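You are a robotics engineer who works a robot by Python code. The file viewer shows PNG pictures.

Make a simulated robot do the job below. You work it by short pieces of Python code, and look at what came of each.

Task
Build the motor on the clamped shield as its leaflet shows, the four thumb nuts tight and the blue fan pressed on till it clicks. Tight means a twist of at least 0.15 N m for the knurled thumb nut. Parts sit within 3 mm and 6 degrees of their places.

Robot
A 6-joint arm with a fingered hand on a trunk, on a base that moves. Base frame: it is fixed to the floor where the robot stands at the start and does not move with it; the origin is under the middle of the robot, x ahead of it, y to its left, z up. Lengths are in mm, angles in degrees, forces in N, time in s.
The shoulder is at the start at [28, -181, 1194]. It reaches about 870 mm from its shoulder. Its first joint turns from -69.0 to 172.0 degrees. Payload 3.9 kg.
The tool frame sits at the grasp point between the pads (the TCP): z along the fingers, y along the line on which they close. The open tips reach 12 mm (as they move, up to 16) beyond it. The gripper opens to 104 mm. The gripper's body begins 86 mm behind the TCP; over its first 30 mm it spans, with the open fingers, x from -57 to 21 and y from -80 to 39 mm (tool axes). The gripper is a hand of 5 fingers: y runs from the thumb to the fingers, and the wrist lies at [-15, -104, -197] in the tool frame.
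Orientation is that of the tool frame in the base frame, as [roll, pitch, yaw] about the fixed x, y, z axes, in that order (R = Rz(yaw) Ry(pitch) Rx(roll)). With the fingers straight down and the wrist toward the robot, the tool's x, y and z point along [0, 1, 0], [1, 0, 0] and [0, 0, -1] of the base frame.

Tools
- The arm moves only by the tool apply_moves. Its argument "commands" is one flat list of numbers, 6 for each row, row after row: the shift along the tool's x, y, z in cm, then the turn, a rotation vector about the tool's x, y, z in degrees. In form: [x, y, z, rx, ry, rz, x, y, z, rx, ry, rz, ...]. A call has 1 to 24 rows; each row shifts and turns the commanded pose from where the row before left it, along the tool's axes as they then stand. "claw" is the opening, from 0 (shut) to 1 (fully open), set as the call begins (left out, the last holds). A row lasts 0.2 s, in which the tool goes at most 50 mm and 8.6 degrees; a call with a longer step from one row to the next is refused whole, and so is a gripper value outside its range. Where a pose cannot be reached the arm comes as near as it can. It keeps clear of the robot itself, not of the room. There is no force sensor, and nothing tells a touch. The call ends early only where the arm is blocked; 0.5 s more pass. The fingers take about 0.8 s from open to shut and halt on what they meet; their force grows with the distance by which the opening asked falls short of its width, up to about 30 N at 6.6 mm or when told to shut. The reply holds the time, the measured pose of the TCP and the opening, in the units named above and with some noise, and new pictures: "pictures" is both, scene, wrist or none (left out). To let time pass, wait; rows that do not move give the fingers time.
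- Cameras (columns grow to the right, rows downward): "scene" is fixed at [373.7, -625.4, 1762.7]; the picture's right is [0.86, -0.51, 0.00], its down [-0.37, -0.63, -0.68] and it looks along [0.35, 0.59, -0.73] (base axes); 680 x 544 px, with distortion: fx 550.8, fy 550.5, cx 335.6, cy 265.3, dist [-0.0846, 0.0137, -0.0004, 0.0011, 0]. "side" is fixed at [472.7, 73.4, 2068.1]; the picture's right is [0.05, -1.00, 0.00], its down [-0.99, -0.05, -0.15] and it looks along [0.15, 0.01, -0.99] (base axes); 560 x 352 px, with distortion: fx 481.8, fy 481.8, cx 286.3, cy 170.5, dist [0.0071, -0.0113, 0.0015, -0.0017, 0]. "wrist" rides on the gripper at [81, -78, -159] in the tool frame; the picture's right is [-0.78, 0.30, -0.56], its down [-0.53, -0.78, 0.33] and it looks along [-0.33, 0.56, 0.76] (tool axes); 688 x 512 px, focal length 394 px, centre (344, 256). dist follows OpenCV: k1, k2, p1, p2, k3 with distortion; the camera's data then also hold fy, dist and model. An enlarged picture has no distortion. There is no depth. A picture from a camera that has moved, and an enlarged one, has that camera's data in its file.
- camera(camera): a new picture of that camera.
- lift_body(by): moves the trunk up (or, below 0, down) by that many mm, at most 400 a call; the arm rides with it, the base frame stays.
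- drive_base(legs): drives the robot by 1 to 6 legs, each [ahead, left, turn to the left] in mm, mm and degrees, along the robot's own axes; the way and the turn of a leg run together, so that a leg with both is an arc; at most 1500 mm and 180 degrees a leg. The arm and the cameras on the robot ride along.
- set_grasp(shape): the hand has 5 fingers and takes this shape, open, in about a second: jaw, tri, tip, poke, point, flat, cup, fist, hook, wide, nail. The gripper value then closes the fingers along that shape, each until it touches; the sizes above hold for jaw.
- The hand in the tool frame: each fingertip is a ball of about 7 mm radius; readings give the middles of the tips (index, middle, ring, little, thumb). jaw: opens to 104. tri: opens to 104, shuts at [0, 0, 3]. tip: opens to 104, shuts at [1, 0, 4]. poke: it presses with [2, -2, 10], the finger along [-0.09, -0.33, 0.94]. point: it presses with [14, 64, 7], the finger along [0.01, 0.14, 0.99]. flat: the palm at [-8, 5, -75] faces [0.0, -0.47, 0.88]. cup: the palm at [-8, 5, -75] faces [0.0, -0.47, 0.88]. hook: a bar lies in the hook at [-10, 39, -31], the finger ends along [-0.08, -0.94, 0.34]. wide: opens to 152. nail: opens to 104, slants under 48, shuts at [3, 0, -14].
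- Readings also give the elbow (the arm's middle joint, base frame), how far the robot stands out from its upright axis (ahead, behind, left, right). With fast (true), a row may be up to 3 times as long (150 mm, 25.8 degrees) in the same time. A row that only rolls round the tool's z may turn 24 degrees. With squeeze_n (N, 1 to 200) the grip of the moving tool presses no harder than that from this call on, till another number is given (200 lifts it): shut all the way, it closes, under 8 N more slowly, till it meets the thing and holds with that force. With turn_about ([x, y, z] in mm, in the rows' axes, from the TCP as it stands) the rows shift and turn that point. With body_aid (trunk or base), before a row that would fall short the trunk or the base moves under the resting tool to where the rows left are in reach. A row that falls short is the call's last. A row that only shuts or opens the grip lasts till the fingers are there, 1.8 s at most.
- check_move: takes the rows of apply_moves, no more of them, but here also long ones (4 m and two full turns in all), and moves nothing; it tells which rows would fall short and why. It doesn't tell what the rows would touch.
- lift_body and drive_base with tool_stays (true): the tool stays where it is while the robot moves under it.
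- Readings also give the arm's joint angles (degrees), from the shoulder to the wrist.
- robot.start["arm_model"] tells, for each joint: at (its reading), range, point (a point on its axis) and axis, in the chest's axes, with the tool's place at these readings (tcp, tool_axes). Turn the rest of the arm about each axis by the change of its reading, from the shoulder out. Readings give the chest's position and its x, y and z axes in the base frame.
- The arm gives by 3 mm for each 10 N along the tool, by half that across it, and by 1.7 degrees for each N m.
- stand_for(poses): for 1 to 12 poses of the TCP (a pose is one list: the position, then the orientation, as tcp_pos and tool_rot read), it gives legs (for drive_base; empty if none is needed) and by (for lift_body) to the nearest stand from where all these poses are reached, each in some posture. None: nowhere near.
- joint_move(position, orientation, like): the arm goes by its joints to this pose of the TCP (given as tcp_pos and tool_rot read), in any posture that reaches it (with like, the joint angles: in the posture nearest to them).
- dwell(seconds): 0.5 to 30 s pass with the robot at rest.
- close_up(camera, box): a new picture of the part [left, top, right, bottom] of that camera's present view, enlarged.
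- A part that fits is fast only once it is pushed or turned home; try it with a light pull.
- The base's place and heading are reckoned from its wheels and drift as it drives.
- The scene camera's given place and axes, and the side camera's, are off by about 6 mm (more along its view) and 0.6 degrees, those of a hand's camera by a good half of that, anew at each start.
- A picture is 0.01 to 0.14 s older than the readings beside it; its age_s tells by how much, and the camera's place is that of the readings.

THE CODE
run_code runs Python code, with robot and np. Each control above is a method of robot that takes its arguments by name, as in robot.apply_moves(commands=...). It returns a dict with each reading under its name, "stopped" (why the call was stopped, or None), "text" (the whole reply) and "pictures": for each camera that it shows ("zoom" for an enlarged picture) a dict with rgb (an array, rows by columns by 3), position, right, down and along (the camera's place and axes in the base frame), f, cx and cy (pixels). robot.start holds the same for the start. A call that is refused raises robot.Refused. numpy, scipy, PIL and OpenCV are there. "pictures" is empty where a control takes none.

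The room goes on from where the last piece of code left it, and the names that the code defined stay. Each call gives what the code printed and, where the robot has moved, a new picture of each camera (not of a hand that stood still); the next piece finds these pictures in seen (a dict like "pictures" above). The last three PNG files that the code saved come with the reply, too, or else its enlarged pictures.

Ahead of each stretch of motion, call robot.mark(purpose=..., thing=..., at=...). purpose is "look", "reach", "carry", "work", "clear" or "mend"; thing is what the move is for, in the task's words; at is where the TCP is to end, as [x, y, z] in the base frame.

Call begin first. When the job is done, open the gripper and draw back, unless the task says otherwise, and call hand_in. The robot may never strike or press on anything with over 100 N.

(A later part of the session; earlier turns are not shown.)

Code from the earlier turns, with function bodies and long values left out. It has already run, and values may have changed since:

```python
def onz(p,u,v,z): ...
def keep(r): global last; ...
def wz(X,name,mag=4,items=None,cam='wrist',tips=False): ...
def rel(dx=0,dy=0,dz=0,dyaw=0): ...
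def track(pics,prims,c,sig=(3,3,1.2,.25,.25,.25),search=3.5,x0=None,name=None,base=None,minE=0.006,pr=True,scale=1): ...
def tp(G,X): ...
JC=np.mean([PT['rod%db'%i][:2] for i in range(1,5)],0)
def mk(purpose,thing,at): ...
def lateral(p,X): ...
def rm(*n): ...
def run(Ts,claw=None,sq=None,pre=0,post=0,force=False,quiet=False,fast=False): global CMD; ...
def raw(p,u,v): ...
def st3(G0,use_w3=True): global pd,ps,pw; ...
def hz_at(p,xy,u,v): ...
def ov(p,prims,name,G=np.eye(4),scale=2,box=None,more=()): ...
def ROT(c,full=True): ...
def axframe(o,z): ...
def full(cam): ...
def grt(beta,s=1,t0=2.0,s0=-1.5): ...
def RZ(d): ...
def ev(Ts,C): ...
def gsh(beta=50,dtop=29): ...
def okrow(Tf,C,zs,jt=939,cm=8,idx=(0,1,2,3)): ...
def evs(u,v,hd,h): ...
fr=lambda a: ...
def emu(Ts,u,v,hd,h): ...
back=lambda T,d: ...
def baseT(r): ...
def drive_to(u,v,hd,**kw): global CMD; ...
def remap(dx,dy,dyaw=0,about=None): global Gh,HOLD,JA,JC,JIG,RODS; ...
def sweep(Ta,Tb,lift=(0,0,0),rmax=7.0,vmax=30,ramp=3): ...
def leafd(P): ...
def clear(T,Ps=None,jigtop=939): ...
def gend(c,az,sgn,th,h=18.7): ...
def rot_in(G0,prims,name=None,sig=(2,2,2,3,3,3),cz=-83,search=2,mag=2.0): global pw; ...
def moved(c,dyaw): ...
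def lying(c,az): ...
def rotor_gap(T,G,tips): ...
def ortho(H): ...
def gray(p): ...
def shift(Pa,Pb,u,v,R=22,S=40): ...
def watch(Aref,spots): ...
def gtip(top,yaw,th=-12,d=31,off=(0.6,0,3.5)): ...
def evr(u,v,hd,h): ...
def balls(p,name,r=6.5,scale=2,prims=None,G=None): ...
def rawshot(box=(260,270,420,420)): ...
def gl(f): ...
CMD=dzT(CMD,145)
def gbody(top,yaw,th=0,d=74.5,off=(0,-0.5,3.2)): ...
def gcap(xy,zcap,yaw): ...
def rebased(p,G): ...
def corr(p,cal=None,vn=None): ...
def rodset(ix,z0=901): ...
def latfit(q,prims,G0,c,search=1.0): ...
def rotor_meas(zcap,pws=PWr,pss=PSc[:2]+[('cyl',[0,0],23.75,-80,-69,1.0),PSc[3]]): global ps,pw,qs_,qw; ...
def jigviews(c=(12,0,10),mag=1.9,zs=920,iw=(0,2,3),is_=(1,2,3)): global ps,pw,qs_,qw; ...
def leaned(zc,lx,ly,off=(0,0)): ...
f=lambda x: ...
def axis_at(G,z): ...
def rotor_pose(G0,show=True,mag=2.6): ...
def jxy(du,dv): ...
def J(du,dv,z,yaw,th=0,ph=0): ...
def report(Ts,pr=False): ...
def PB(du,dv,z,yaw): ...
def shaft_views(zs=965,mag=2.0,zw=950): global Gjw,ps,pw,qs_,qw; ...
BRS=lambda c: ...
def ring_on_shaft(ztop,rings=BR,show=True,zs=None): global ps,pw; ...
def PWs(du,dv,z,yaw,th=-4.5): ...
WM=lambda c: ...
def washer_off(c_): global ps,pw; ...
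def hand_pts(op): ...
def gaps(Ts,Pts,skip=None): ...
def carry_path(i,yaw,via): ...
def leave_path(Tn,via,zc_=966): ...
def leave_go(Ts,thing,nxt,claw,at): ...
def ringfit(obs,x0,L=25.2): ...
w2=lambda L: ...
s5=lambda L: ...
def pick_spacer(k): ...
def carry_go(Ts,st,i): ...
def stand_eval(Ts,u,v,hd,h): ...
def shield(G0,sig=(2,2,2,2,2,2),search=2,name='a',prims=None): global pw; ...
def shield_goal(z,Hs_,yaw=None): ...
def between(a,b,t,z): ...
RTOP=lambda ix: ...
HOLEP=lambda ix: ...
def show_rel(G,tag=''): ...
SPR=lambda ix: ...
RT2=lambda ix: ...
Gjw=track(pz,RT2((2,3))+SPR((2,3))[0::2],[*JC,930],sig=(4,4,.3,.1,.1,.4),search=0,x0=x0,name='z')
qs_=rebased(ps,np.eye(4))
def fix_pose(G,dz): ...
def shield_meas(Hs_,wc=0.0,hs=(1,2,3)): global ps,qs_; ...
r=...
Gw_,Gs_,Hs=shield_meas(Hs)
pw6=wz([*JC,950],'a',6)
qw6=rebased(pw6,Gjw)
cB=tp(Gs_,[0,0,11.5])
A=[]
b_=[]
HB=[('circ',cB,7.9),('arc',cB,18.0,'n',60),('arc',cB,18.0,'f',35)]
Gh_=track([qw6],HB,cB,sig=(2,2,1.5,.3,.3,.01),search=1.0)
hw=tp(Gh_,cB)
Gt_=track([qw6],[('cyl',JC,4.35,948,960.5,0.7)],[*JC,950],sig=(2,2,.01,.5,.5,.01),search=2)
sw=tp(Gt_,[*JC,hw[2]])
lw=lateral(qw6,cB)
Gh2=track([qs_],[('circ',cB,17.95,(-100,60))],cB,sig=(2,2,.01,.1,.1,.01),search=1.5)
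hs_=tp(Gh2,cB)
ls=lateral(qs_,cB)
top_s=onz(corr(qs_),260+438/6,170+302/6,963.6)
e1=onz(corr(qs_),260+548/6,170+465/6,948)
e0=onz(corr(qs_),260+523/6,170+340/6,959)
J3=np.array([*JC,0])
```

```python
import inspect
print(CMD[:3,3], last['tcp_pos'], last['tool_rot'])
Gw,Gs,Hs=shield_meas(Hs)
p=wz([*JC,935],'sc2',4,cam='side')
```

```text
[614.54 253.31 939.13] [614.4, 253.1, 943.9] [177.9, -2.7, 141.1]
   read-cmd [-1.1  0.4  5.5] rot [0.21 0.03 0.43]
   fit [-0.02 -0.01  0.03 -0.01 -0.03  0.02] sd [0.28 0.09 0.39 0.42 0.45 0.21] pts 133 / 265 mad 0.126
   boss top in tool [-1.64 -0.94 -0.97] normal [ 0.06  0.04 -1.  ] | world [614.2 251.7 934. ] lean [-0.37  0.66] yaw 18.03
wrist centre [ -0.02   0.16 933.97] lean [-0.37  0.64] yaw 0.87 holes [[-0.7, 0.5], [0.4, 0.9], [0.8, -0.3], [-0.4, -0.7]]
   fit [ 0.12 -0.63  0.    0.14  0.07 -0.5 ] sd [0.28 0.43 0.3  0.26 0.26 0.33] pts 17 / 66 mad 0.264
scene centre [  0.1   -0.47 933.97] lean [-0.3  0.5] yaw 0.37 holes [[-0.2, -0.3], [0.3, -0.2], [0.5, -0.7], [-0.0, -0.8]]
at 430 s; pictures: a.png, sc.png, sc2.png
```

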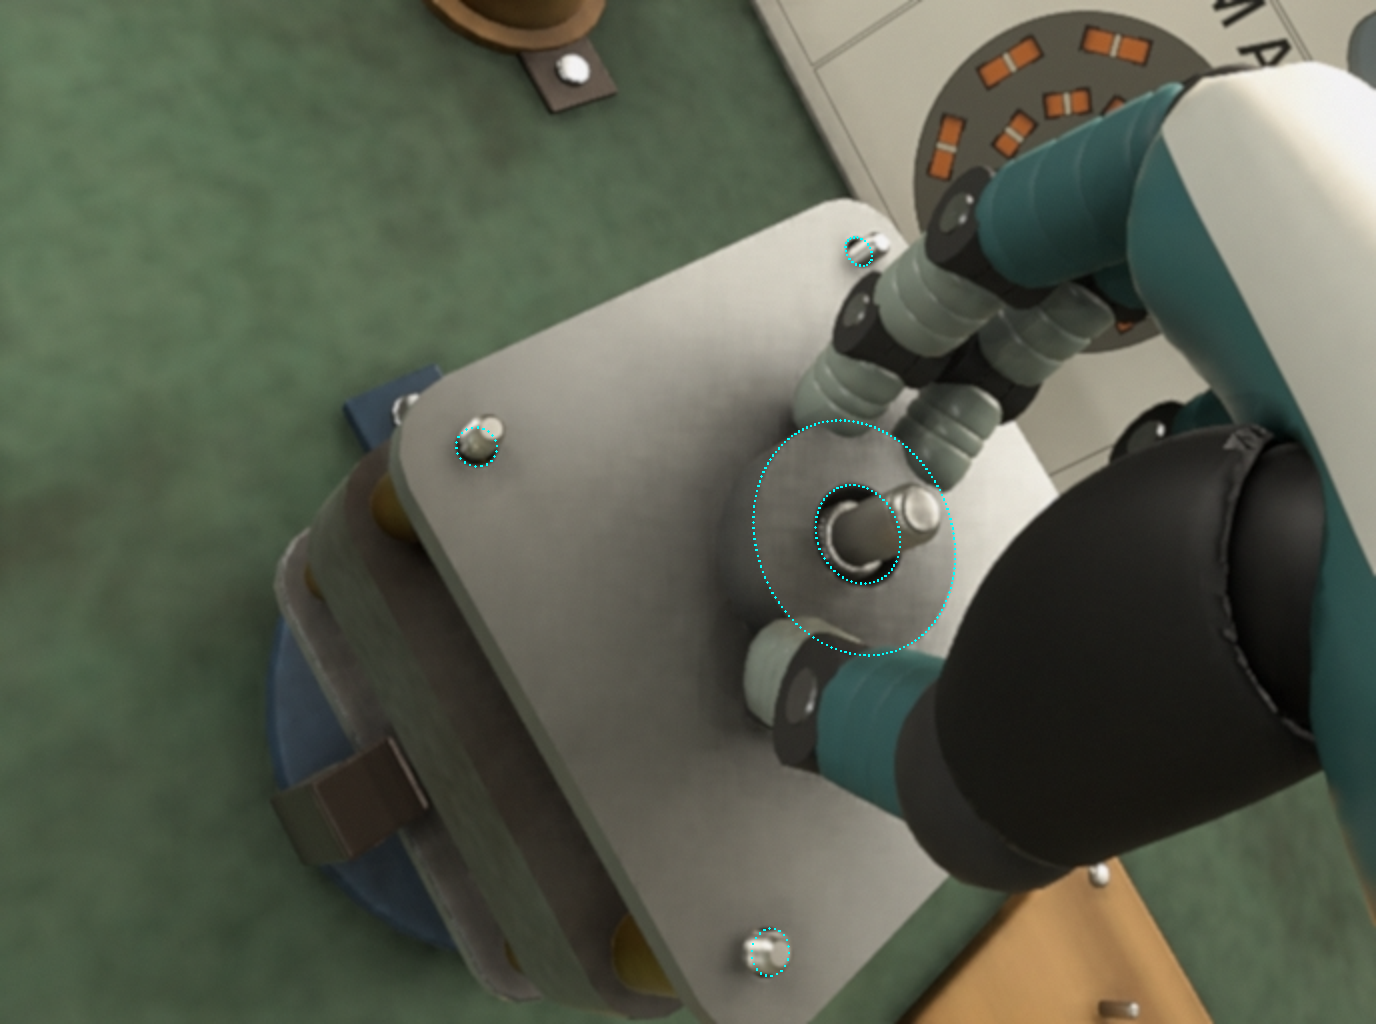

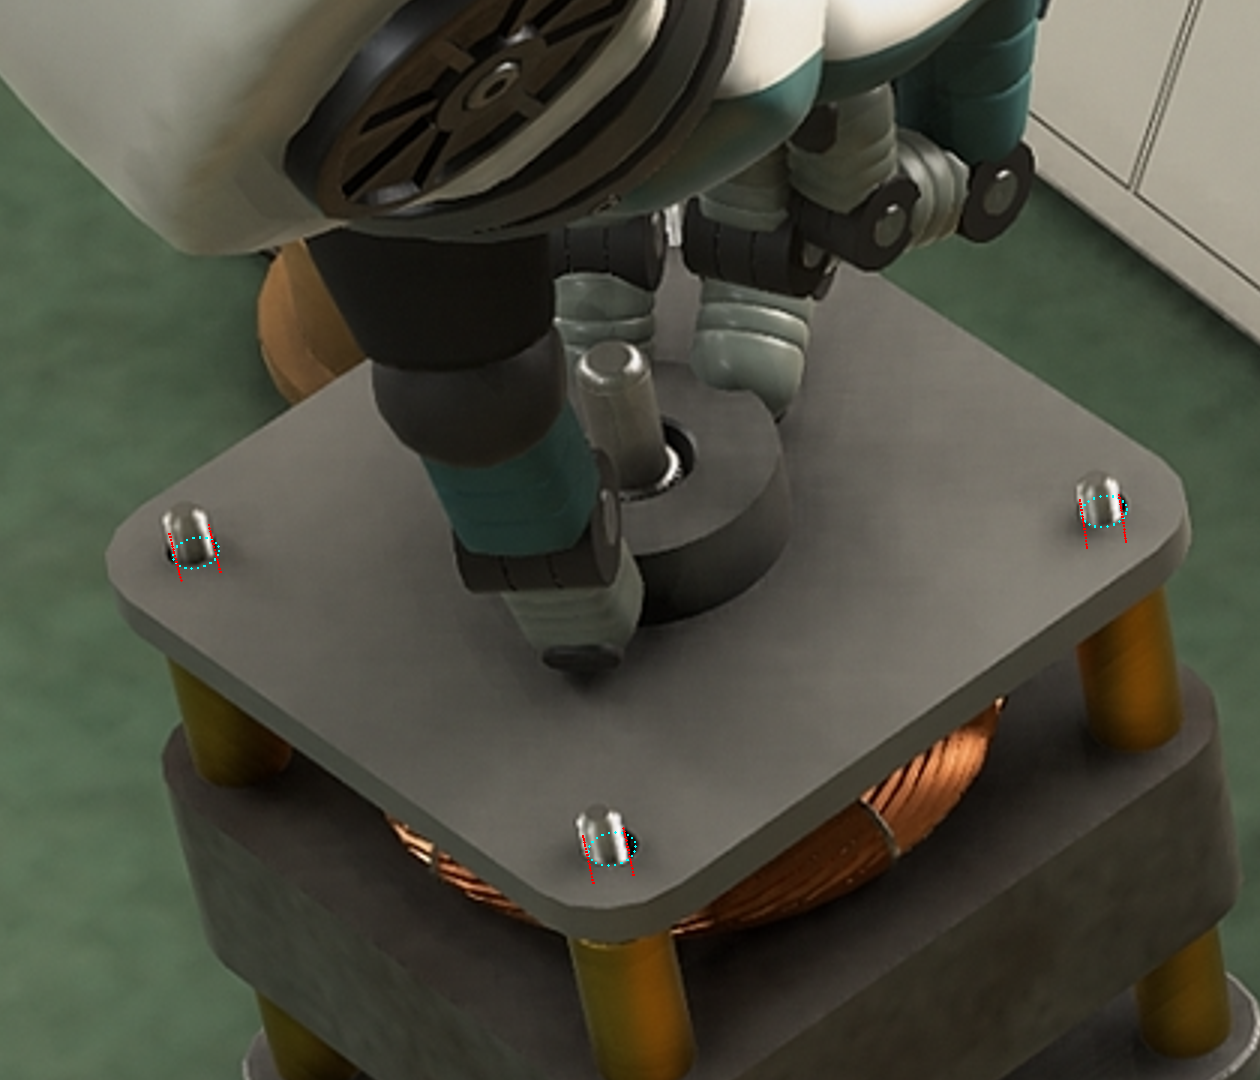

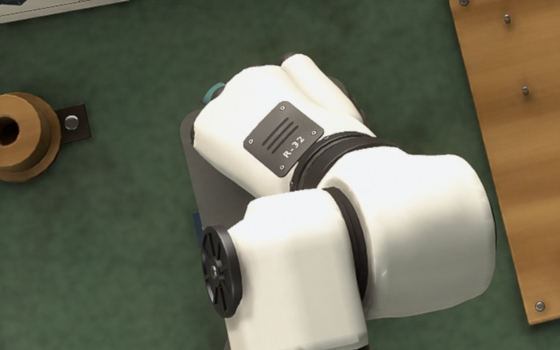

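```python
import linecache
ks=sorted([k for k in linecache.cache if k.startswith('code')],key=lambda k:int(k[4:]) if k[4:].isdigit() else 0)
Tfree=rel(-0.2,-0.3,6.3,-0.4)
mk('mend','top shield',rel(-0.3,-0.4,1)[:3,3])
r=run([rel(0,0,3),rel(0,-0.1,5.3,-0.1),Tfree])
def shaft_off(Gs_,Gw_):
    global pw6,qw6
    pw6=wz([*JC,950],'a',6); qw6=rebased(pw6,Gjw); cB=tp(Gw_,[0,0,11.5])
    HB=[('circ',cB,7.9),('arc',cB,18.0,'n',60),('arc',cB,18.0,'f',35)]
    Gh_=track([qw6],HB,cB,sig=(2,2,1.5,.3,.3,.01),search=1.0); hw=tp(Gh_,cB)
    SS=[('cyl',JC,4.35,949,960.5,0.7)]
    Gt_=track([qw6],SS,[*JC,950],sig=(2,2,.01,.5,.5,.01),search=2); sw=tp(Gt_,[*JC,hw[2]]); lw=lateral(qw6,cB)
    cS=tp(Gs_,[0,0,11.5]); HS_=[('circ',cS,17.95,(-100,60))]
    Gh2=track([qs_],HS_,cS,sig=(2,2,.01,.1,.1,.01),search=1.5); hs_=tp(Gh2,cS); ls=lateral(qs_,cS)
    Gt2=track([qs_],SS,[*JC,950],sig=(2,2,.01,.01,.01,.01),search=2); ss_=tp(Gt2,[*JC,950]); J3=np.array([*JC,0])
    print('wrist: hole',((hw-J3)@lw).round(2),'shaft',((sw-J3)@lw).round(2),lw.round(2),'| scene: hole',((hs_-J3)@ls).round(2),'shaft',((ss_-J3)@ls).round(2),ls.round(2))
    o=np.linalg.solve([lw[:2],ls[:2]],[(sw-hw)@lw,(ss_-hs_)@ls]); print('shaft off the hole',o.round(2))
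    ov(qw6,HB,'a',Gh_,scale=2,more=[(SS,Gt_,'yellow')]); ov(qs_,SS,'sc2',Gt2,scale=6,box=(260,150,420,330),more=[(HS_,Gh2,'yellow')]); return o
Gw,Gs,Hs=shield_meas(Hs); o=shaft_off(Gs,Gw)
```

```text
t 431.4 n 3 pos [614.4, 252.9, 944.2] rot [177.9, -2.9, 140.8] w 22.3 dev [ 0.1 -0.1 -1.2] m 52 sv 47
   read-cmd [-0.3 -0.3 -0.8] rot [0.29 0.16 0.45]
   fit [ 0.28  0.03 -0.73  0.46 -0.55 -0.83] sd [0.3  0.09 0.43 0.48 0.47 0.26] pts 126 / 265 mad 0.116
   boss top in tool [-1.86 -0.85 -0.24] normal [ 0.06  0.03 -1.  ] | world [615.1 250.8 933.2] lean [-0.78  0.13] yaw 16.81
wrist centre [  0.84  -0.75 933.23] lean [-0.78  0.12] yaw -0.35 holes [[1.2, -0.9], [0.7, -1.1], [0.6, -0.6], [1.1, -0.5]]
   fit [ 0.99 -0.94 -0.    0.05  0.04  0.23] sd [0.24 0.44 0.3  0.26 0.26 0.29] pts 22 / 66 mad 0.147
scene centre [  1.83  -1.69 933.23] lean [-0.74  0.06] yaw -0.12 holes [[2.0, -1.8], [1.8, -1.8], [1.8, -1.6], [2.0, -1.6]]
   fit [-0.49 -0.13  0.68  0.08  0.05 -0.  ] sd [0.32 0.07 0.47 0.26 0.25 0.01] pts 93 / 136 mad 0.066
   fit [-2.6  -1.23 -0.    0.04 -0.02 -0.  ] sd [0.76 0.1  0.01 0.34 0.5  0.01] pts 31 / 32 mad 0.037
   fit [-1.04  2.47  0.   -0.   -0.    0.  ] sd [0.18 0.21 0.01 0.1  0.1  0.01] pts 43 / 62 mad 0.122
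   fit [-1.28  0.35  0.   -0.   -0.    0.  ] sd [0.58 1.93 0.01 0.01 0.01 0.01] pts 5 / 32 mad 0.319
wrist: hole 0.88 shaft 0.92 [ 0.12 -0.99  0.  ] | scene: hole 0.39 shaft -1.32 [ 0.96 -0.27  0.  ]
shaft off the hole [-1.86 -0.26]
at 431 s; pictures: scene, wrist, side, sc.png, a.png, sc2.png
```

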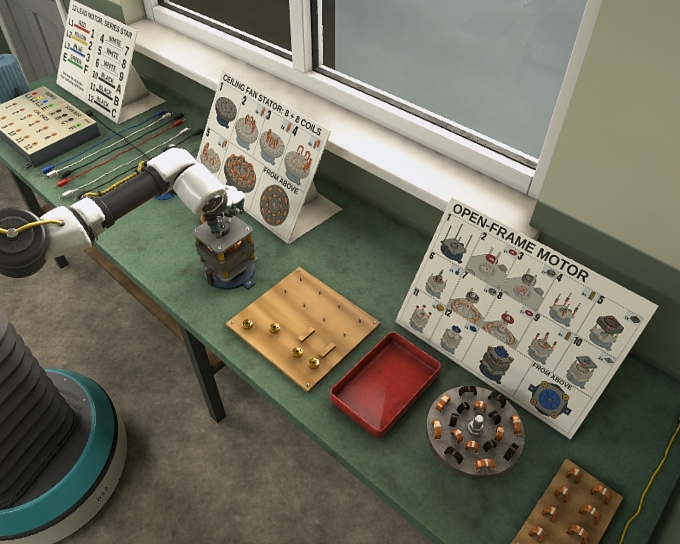

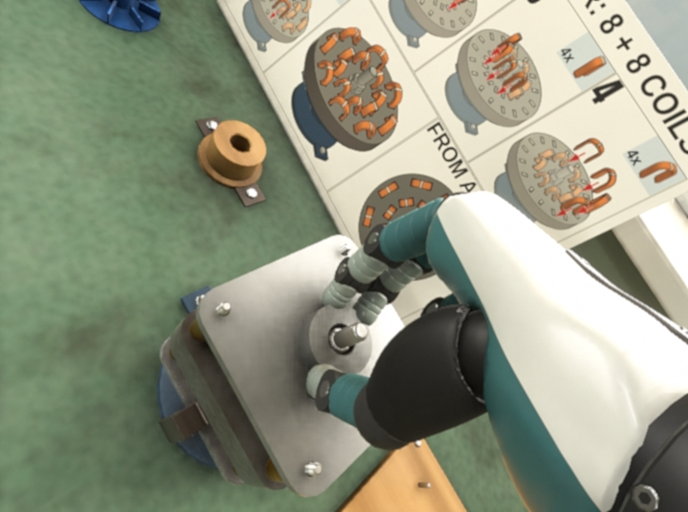

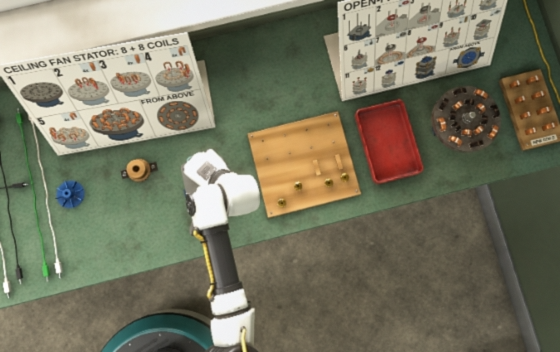

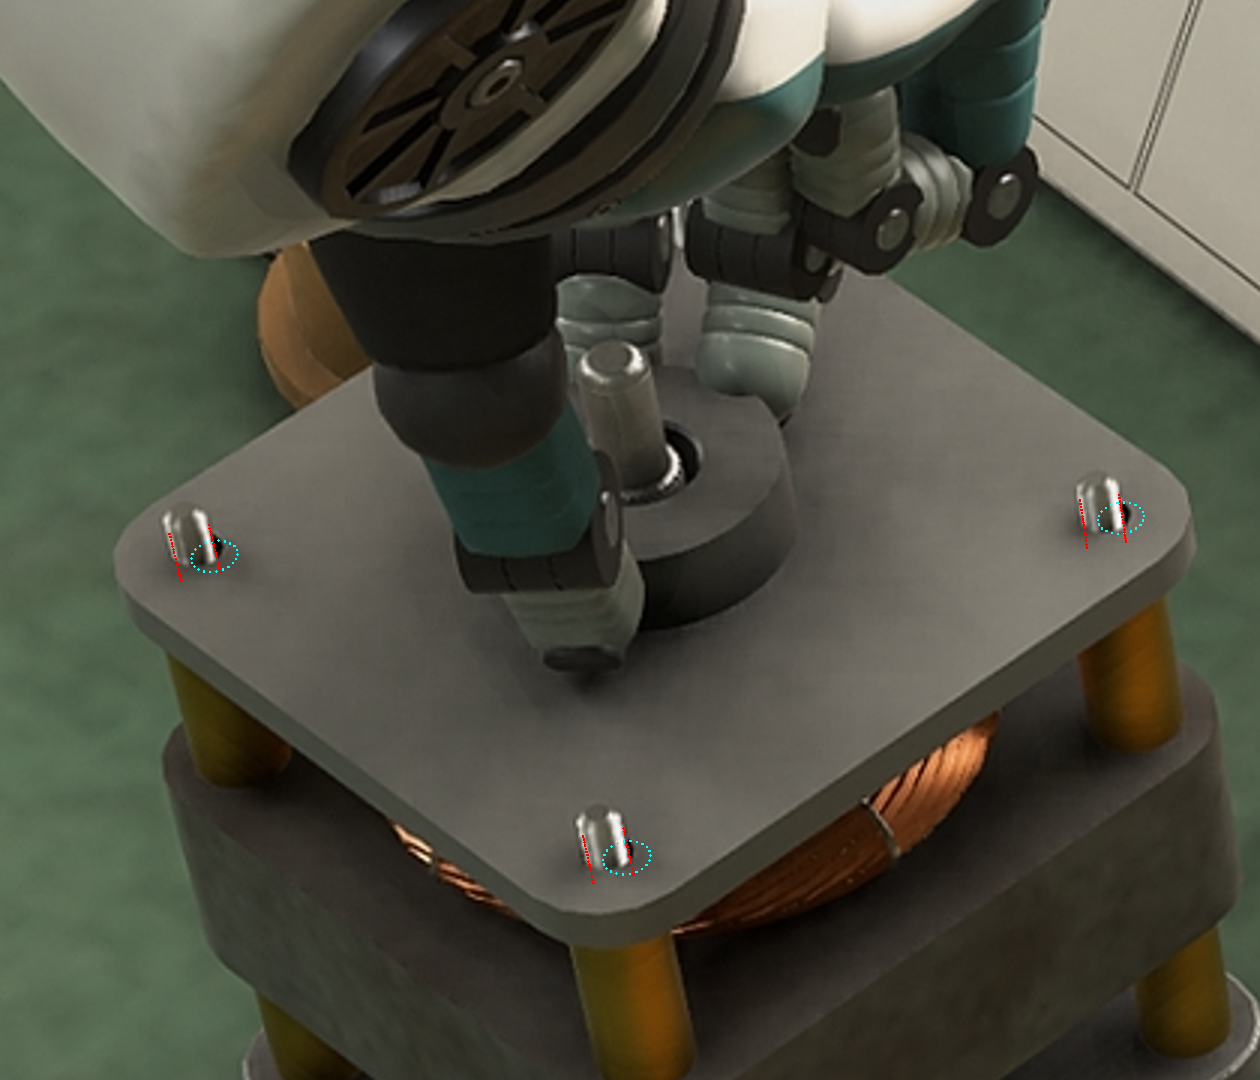

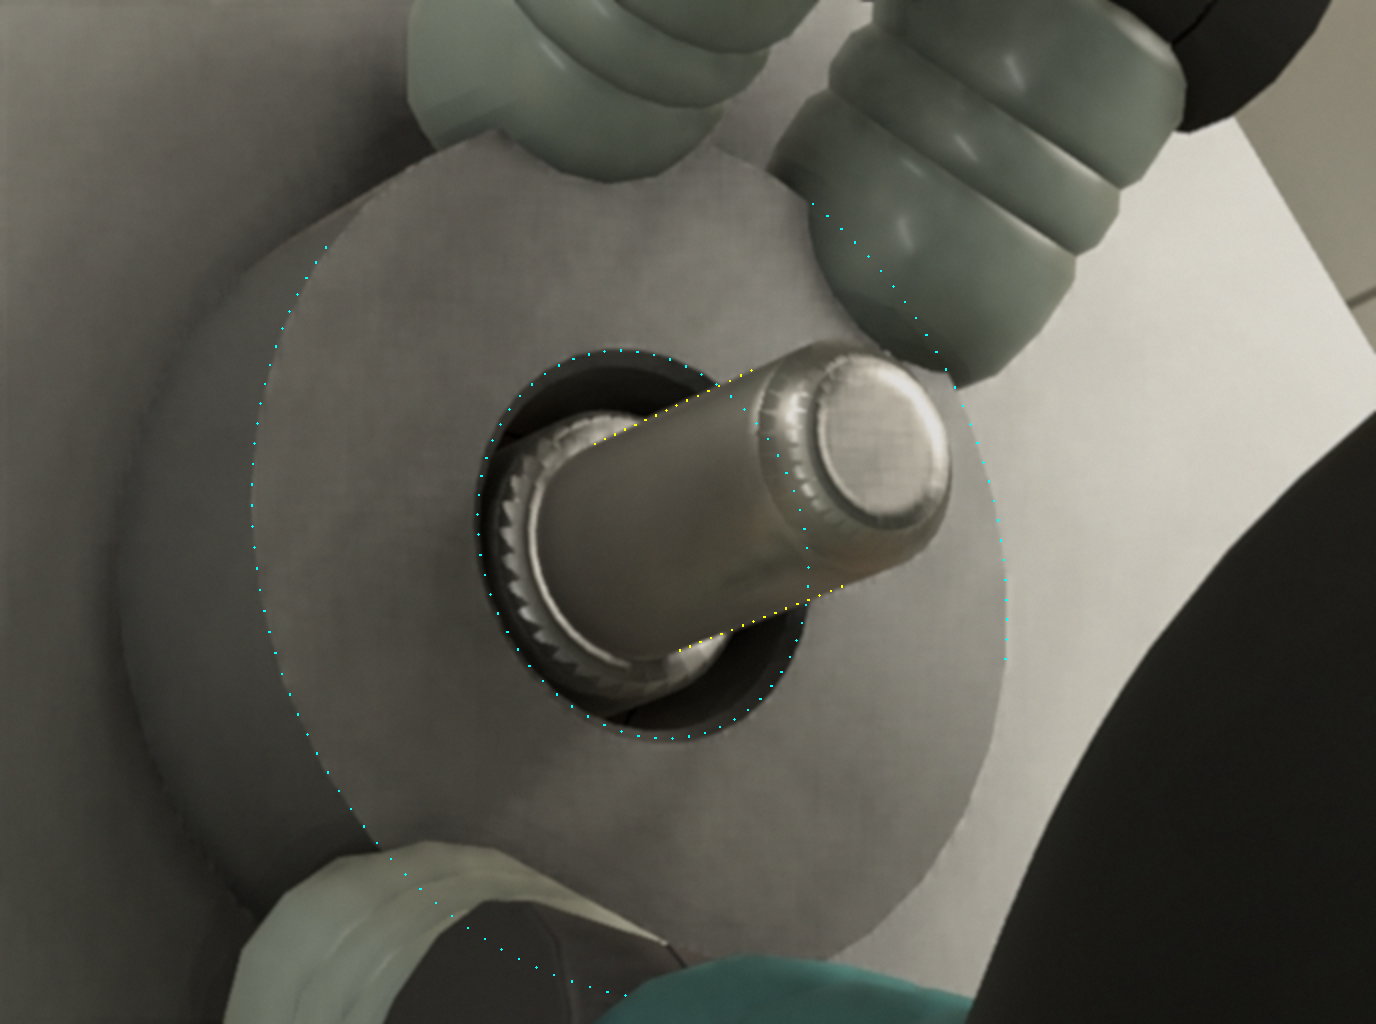

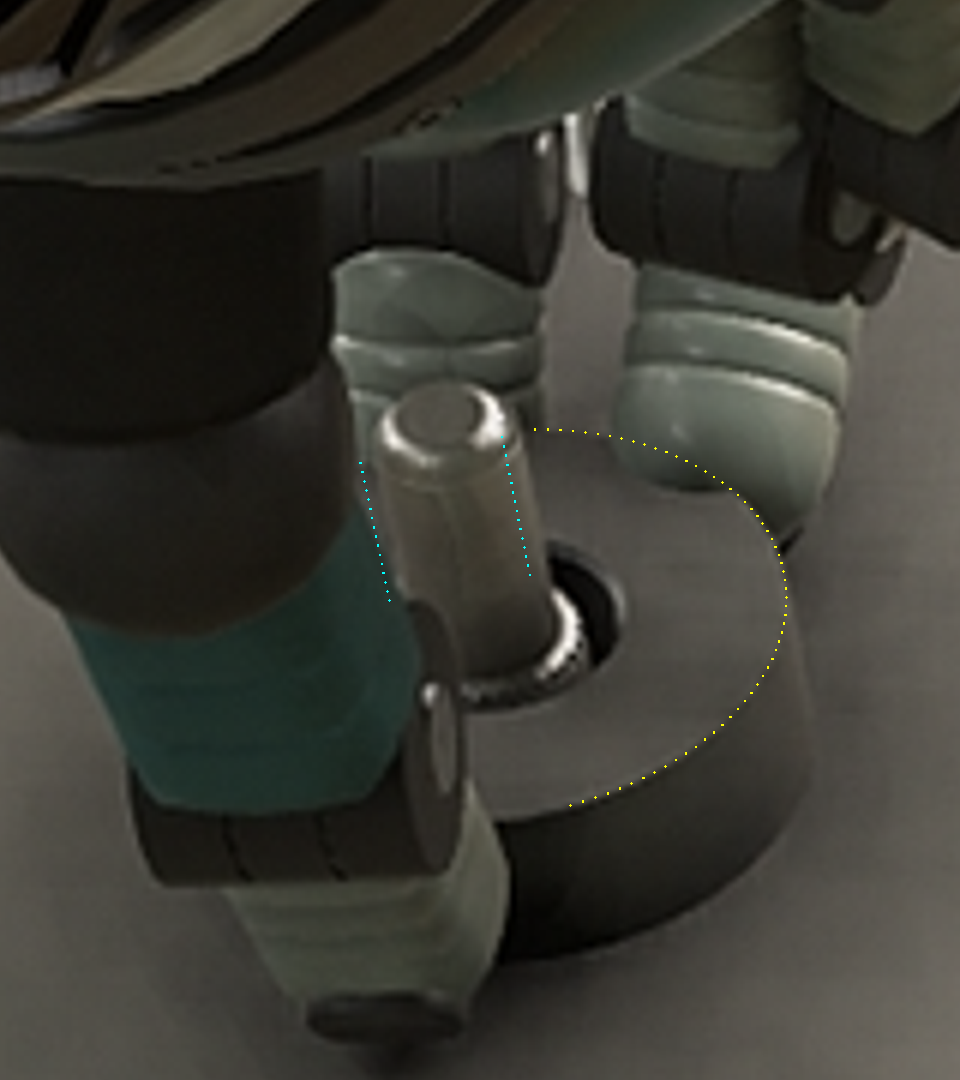

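```python
r=run([rel(-0.4,0,0.6,0.1),rel(-0.8,0.1,1.0,0.2)])
Gw,Gs,Hs=shield_meas(Hs); o=shaft_off(Gs,Gw)
```

```text
t 432.1 n 2 pos [612.6, 251.9, 946.7] rot [177.9, -2.9, 140.8] w 22.3 dev [-0.9 -1.2  0.3] m 53 sv 48
   read-cmd [-0.6 -0.4 -0.4] rot [0.31 0.17 0.24]
   fit [-0.15 -0.03  0.05  0.23  0.19  0.16] sd [0.31 0.09 0.43 0.45 0.45 0.26] pts 133 / 265 mad 0.12
   boss top in tool [-1.79 -0.97 -0.3 ] normal [ 0.06  0.03 -1.  ] | world [613.8 250.8 934.7] lean [-0.57 -0.13] yaw 16.96
wrist centre [ -0.43  -0.72 934.66] lean [-0.58 -0.14] yaw -0.19 holes [[-0.2, -0.8], [-0.5, -0.9], [-0.5, -0.6], [-0.3, -0.5]]
   fit [-1.6  -0.52 -0.02  0.01  0.05 -0.21] sd [0.25 0.41 0.3  0.26 0.25 0.29] pts 26 / 66 mad 0.163
scene centre [ -2.03  -1.25 934.64] lean [-0.53 -0.15] yaw -0.4 holes [[-1.6, -1.4], [-2.2, -1.6], [-2.3, -1.0], [-1.8, -0.9]]
   fit [-0.11 -0.06  0.29  0.1   0.11 -0.  ] sd [0.3  0.06 0.45 0.26 0.25 0.01] pts 101 / 136 mad 0.065
   fit [-3.22 -0.61 -0.    0.15 -0.01 -0.  ] sd [0.78 0.1  0.01 0.35 0.5  0.01] pts 31 / 32 mad 0.059
   fit [ 2.28  1.48  0.    0.   -0.   -0.  ] sd [0.17 0.21 0.01 0.1  0.1  0.01] pts 46 / 62 mad 0.13
   fit [-1.52  0.43 -0.   -0.   -0.    0.  ] sd [0.58 1.92 0.01 0.01 0.01 0.01] pts 8 / 32 mad 0.277
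wrist: hole 0.73 shaft 0.22 [ 0.12 -0.99  0.  ] | scene: hole 0.08 shaft -1.58 [ 0.96 -0.27  0.  ]
shaft off the hole [-1.64  0.32]
at 432 s; pictures: scene, wrist, side, sc.png, a.png, sc2.png
```

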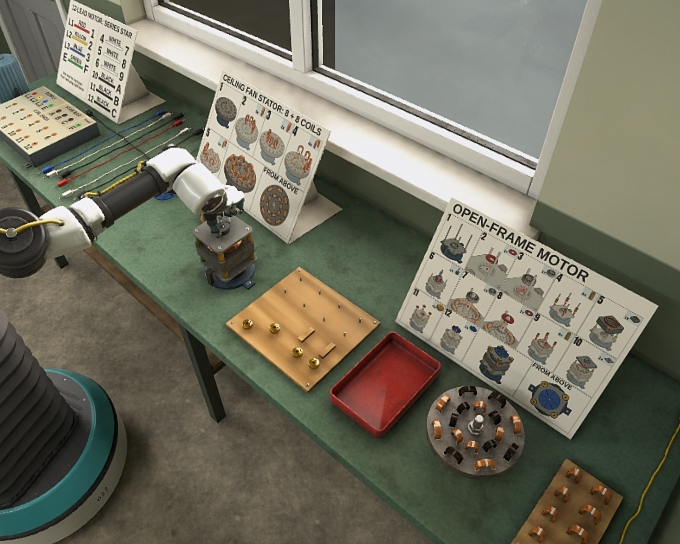

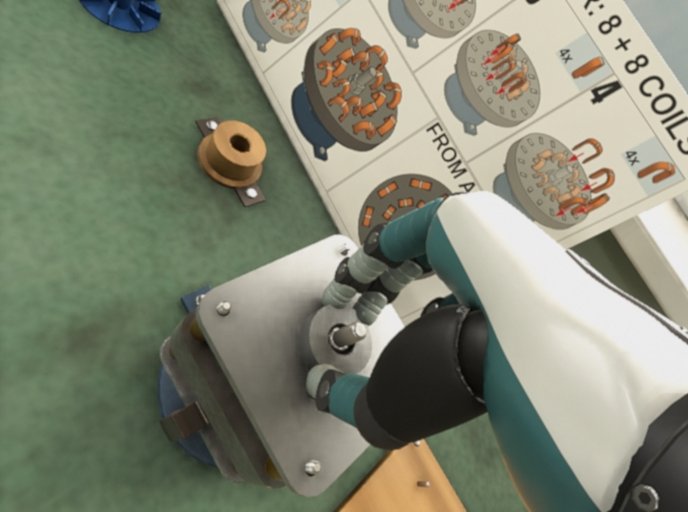

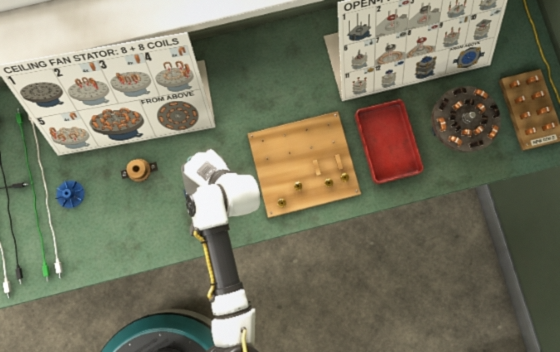

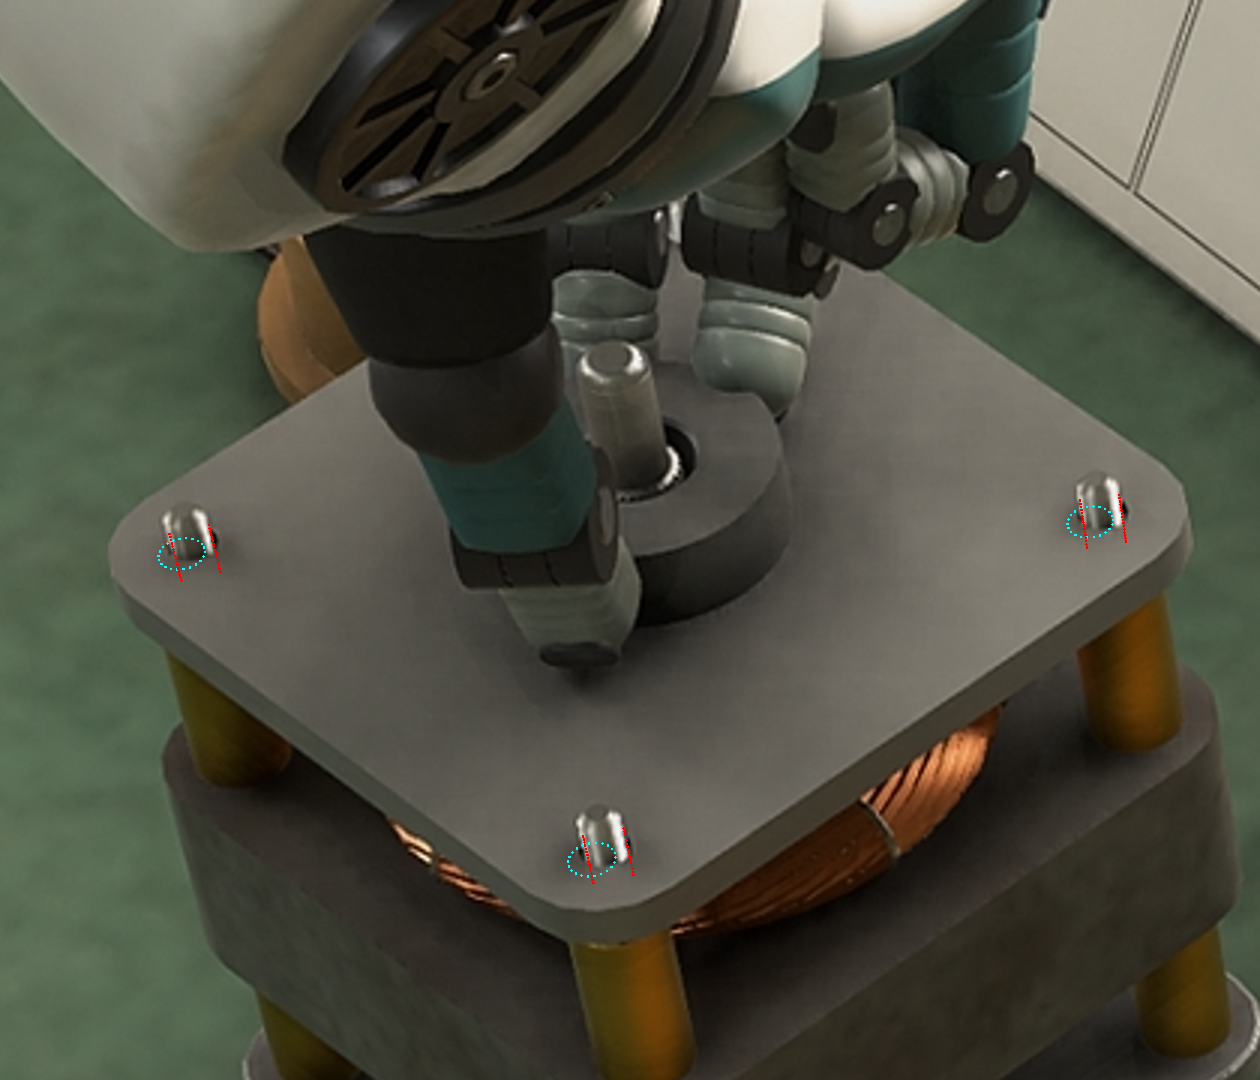

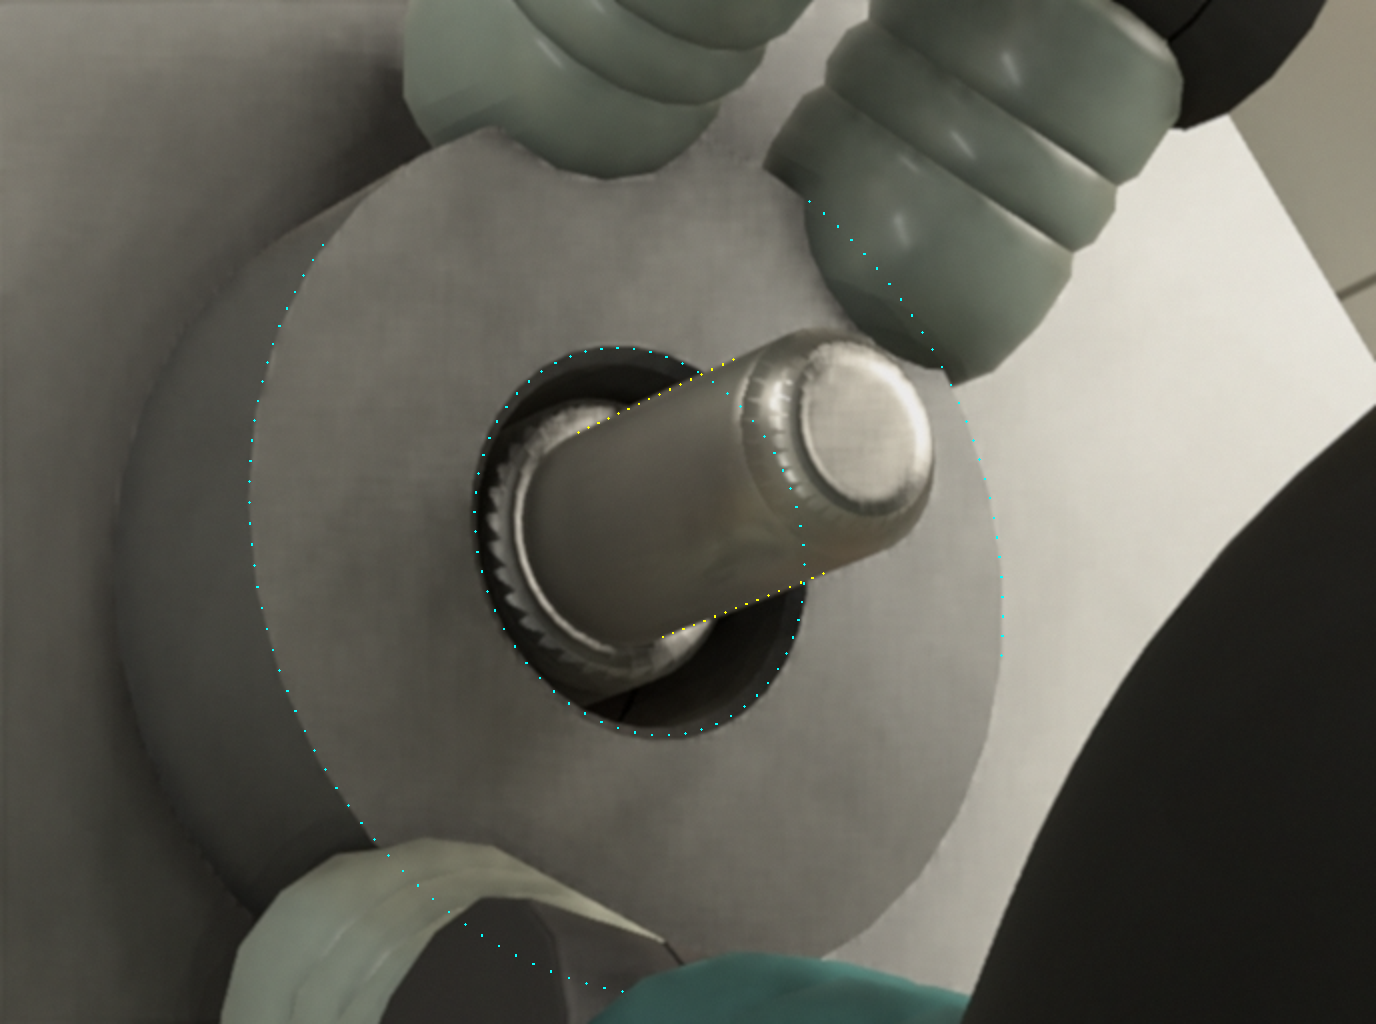

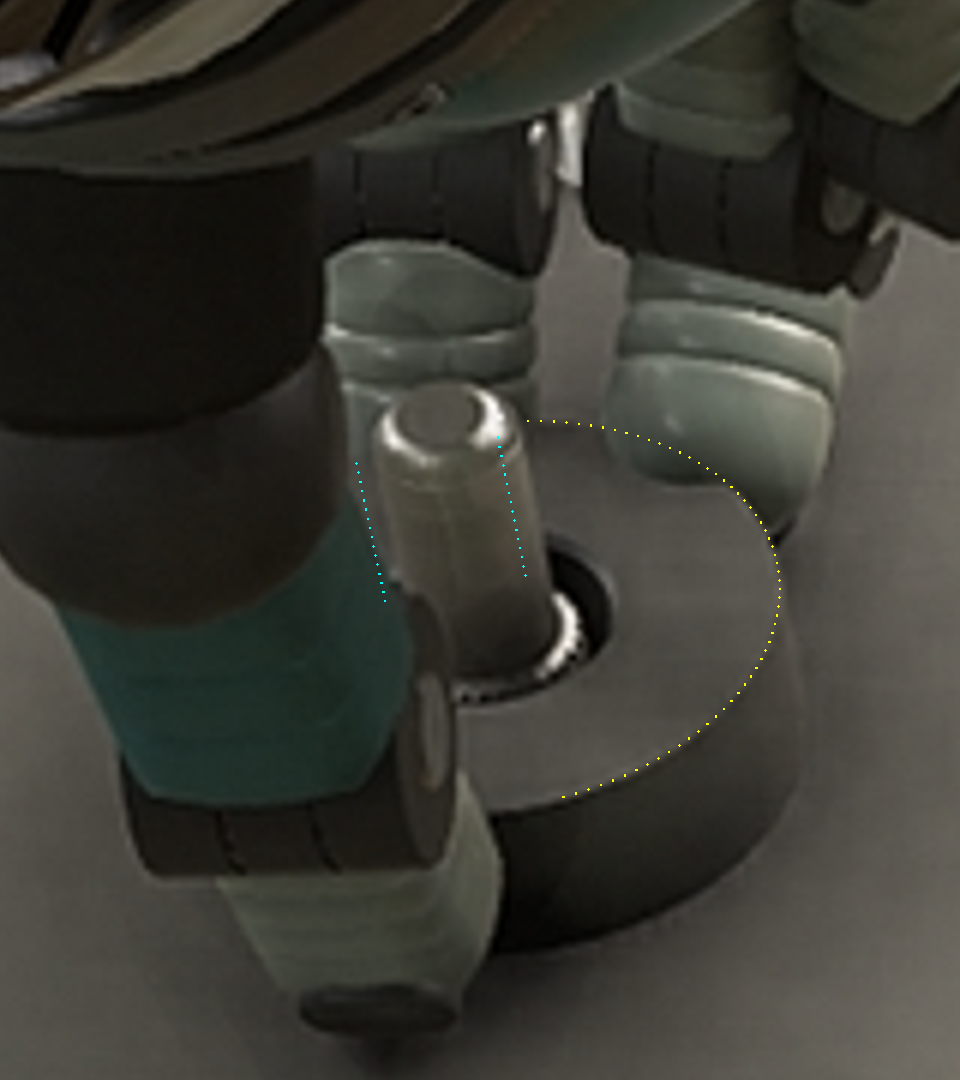

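```python
mk('carry','top shield',rel(0,0.5,-7)[:3,3])
r=run([rel(0,0.45,0,0.15),rel(0,0.5,-1.2,0.15),rel(0,0.5,-2.6,0.15),rel(0,0.5,-4.0,0.15),rel(0,0.5,-5.2,0.15)])
Gw,Gs,Hs=shield_meas(Hs); o=shaft_off(Gs,Gw)
```

```text
t 433.3 n 5 pos [612.6, 253.2, 940.5] rot [177.9, -2.9, 140.8] w 22.3 dev [-0.9 -0.4 -0.7] m 53 sv 48
   read-cmd [-0.9  0.1 -0.3] rot [0.34 0.11 0.1 ]
   fit [ 0.63 -0.07 -0.44  0.07 -0.86  0.5 ] sd [0.32 0.1  0.45 0.47 0.5  0.23] pts 118 / 265 mad 0.133
   boss top in tool [-2.27 -0.71  0.13] normal [ 0.07  0.02 -1.  ] | world [614.2 251.8 929.2] lean [-1.5  -0.23] yaw 17.47
wrist centre [ -0.01   0.23 929.21] lean [-1.5  -0.23] yaw 0.32 holes [[-0.2, 0.4], [0.3, 0.5], [0.4, 0.1], [-0.0, -0.0]]
   fit [-1.35  0.37 -0.01 -0.01  0.18 -0.86] sd [0.23 0.41 0.3  0.25 0.25 0.27] pts 24 / 66 mad 0.209
scene centre [ -1.36   0.6  929.2 ] lean [-1.33 -0.2 ] yaw -0.55 holes [[-0.8, 0.4], [-1.5, 0.1], [-1.7, 0.9], [-1.0, 1.1]]
   fit [-0.53 -0.09  0.84  0.08 -0.06 -0.  ] sd [0.33 0.07 0.49 0.26 0.26 0.01] pts 87 / 136 mad 0.06
   fit [-2.7  -0.55 -0.    0.11 -0.01  0.  ] sd [0.69 0.09 0.01 0.34 0.5  0.01] pts 32 / 32 mad 0.025
   fit [ 1.85  1.53  0.    0.   -0.    0.  ] sd [0.17 0.21 0.01 0.1  0.1  0.01] pts 43 / 62 mad 0.118
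   fit [-2.06  0.51 -0.   -0.   -0.   -0.  ] sd [0.58 1.93 0.01 0.01 0.01 0.01] pts 7 / 32 mad 0.39
wrist: hole -0.19 shaft 0.22 [ 0.11 -0.99  0.  ] | scene: hole -0.35 shaft -2.12 [ 0.96 -0.27  0.  ]
shaft off the hole [-2.02 -0.64]
at 433 s; pictures: scene, wrist, side, sc.png, a.png, sc2.png
```

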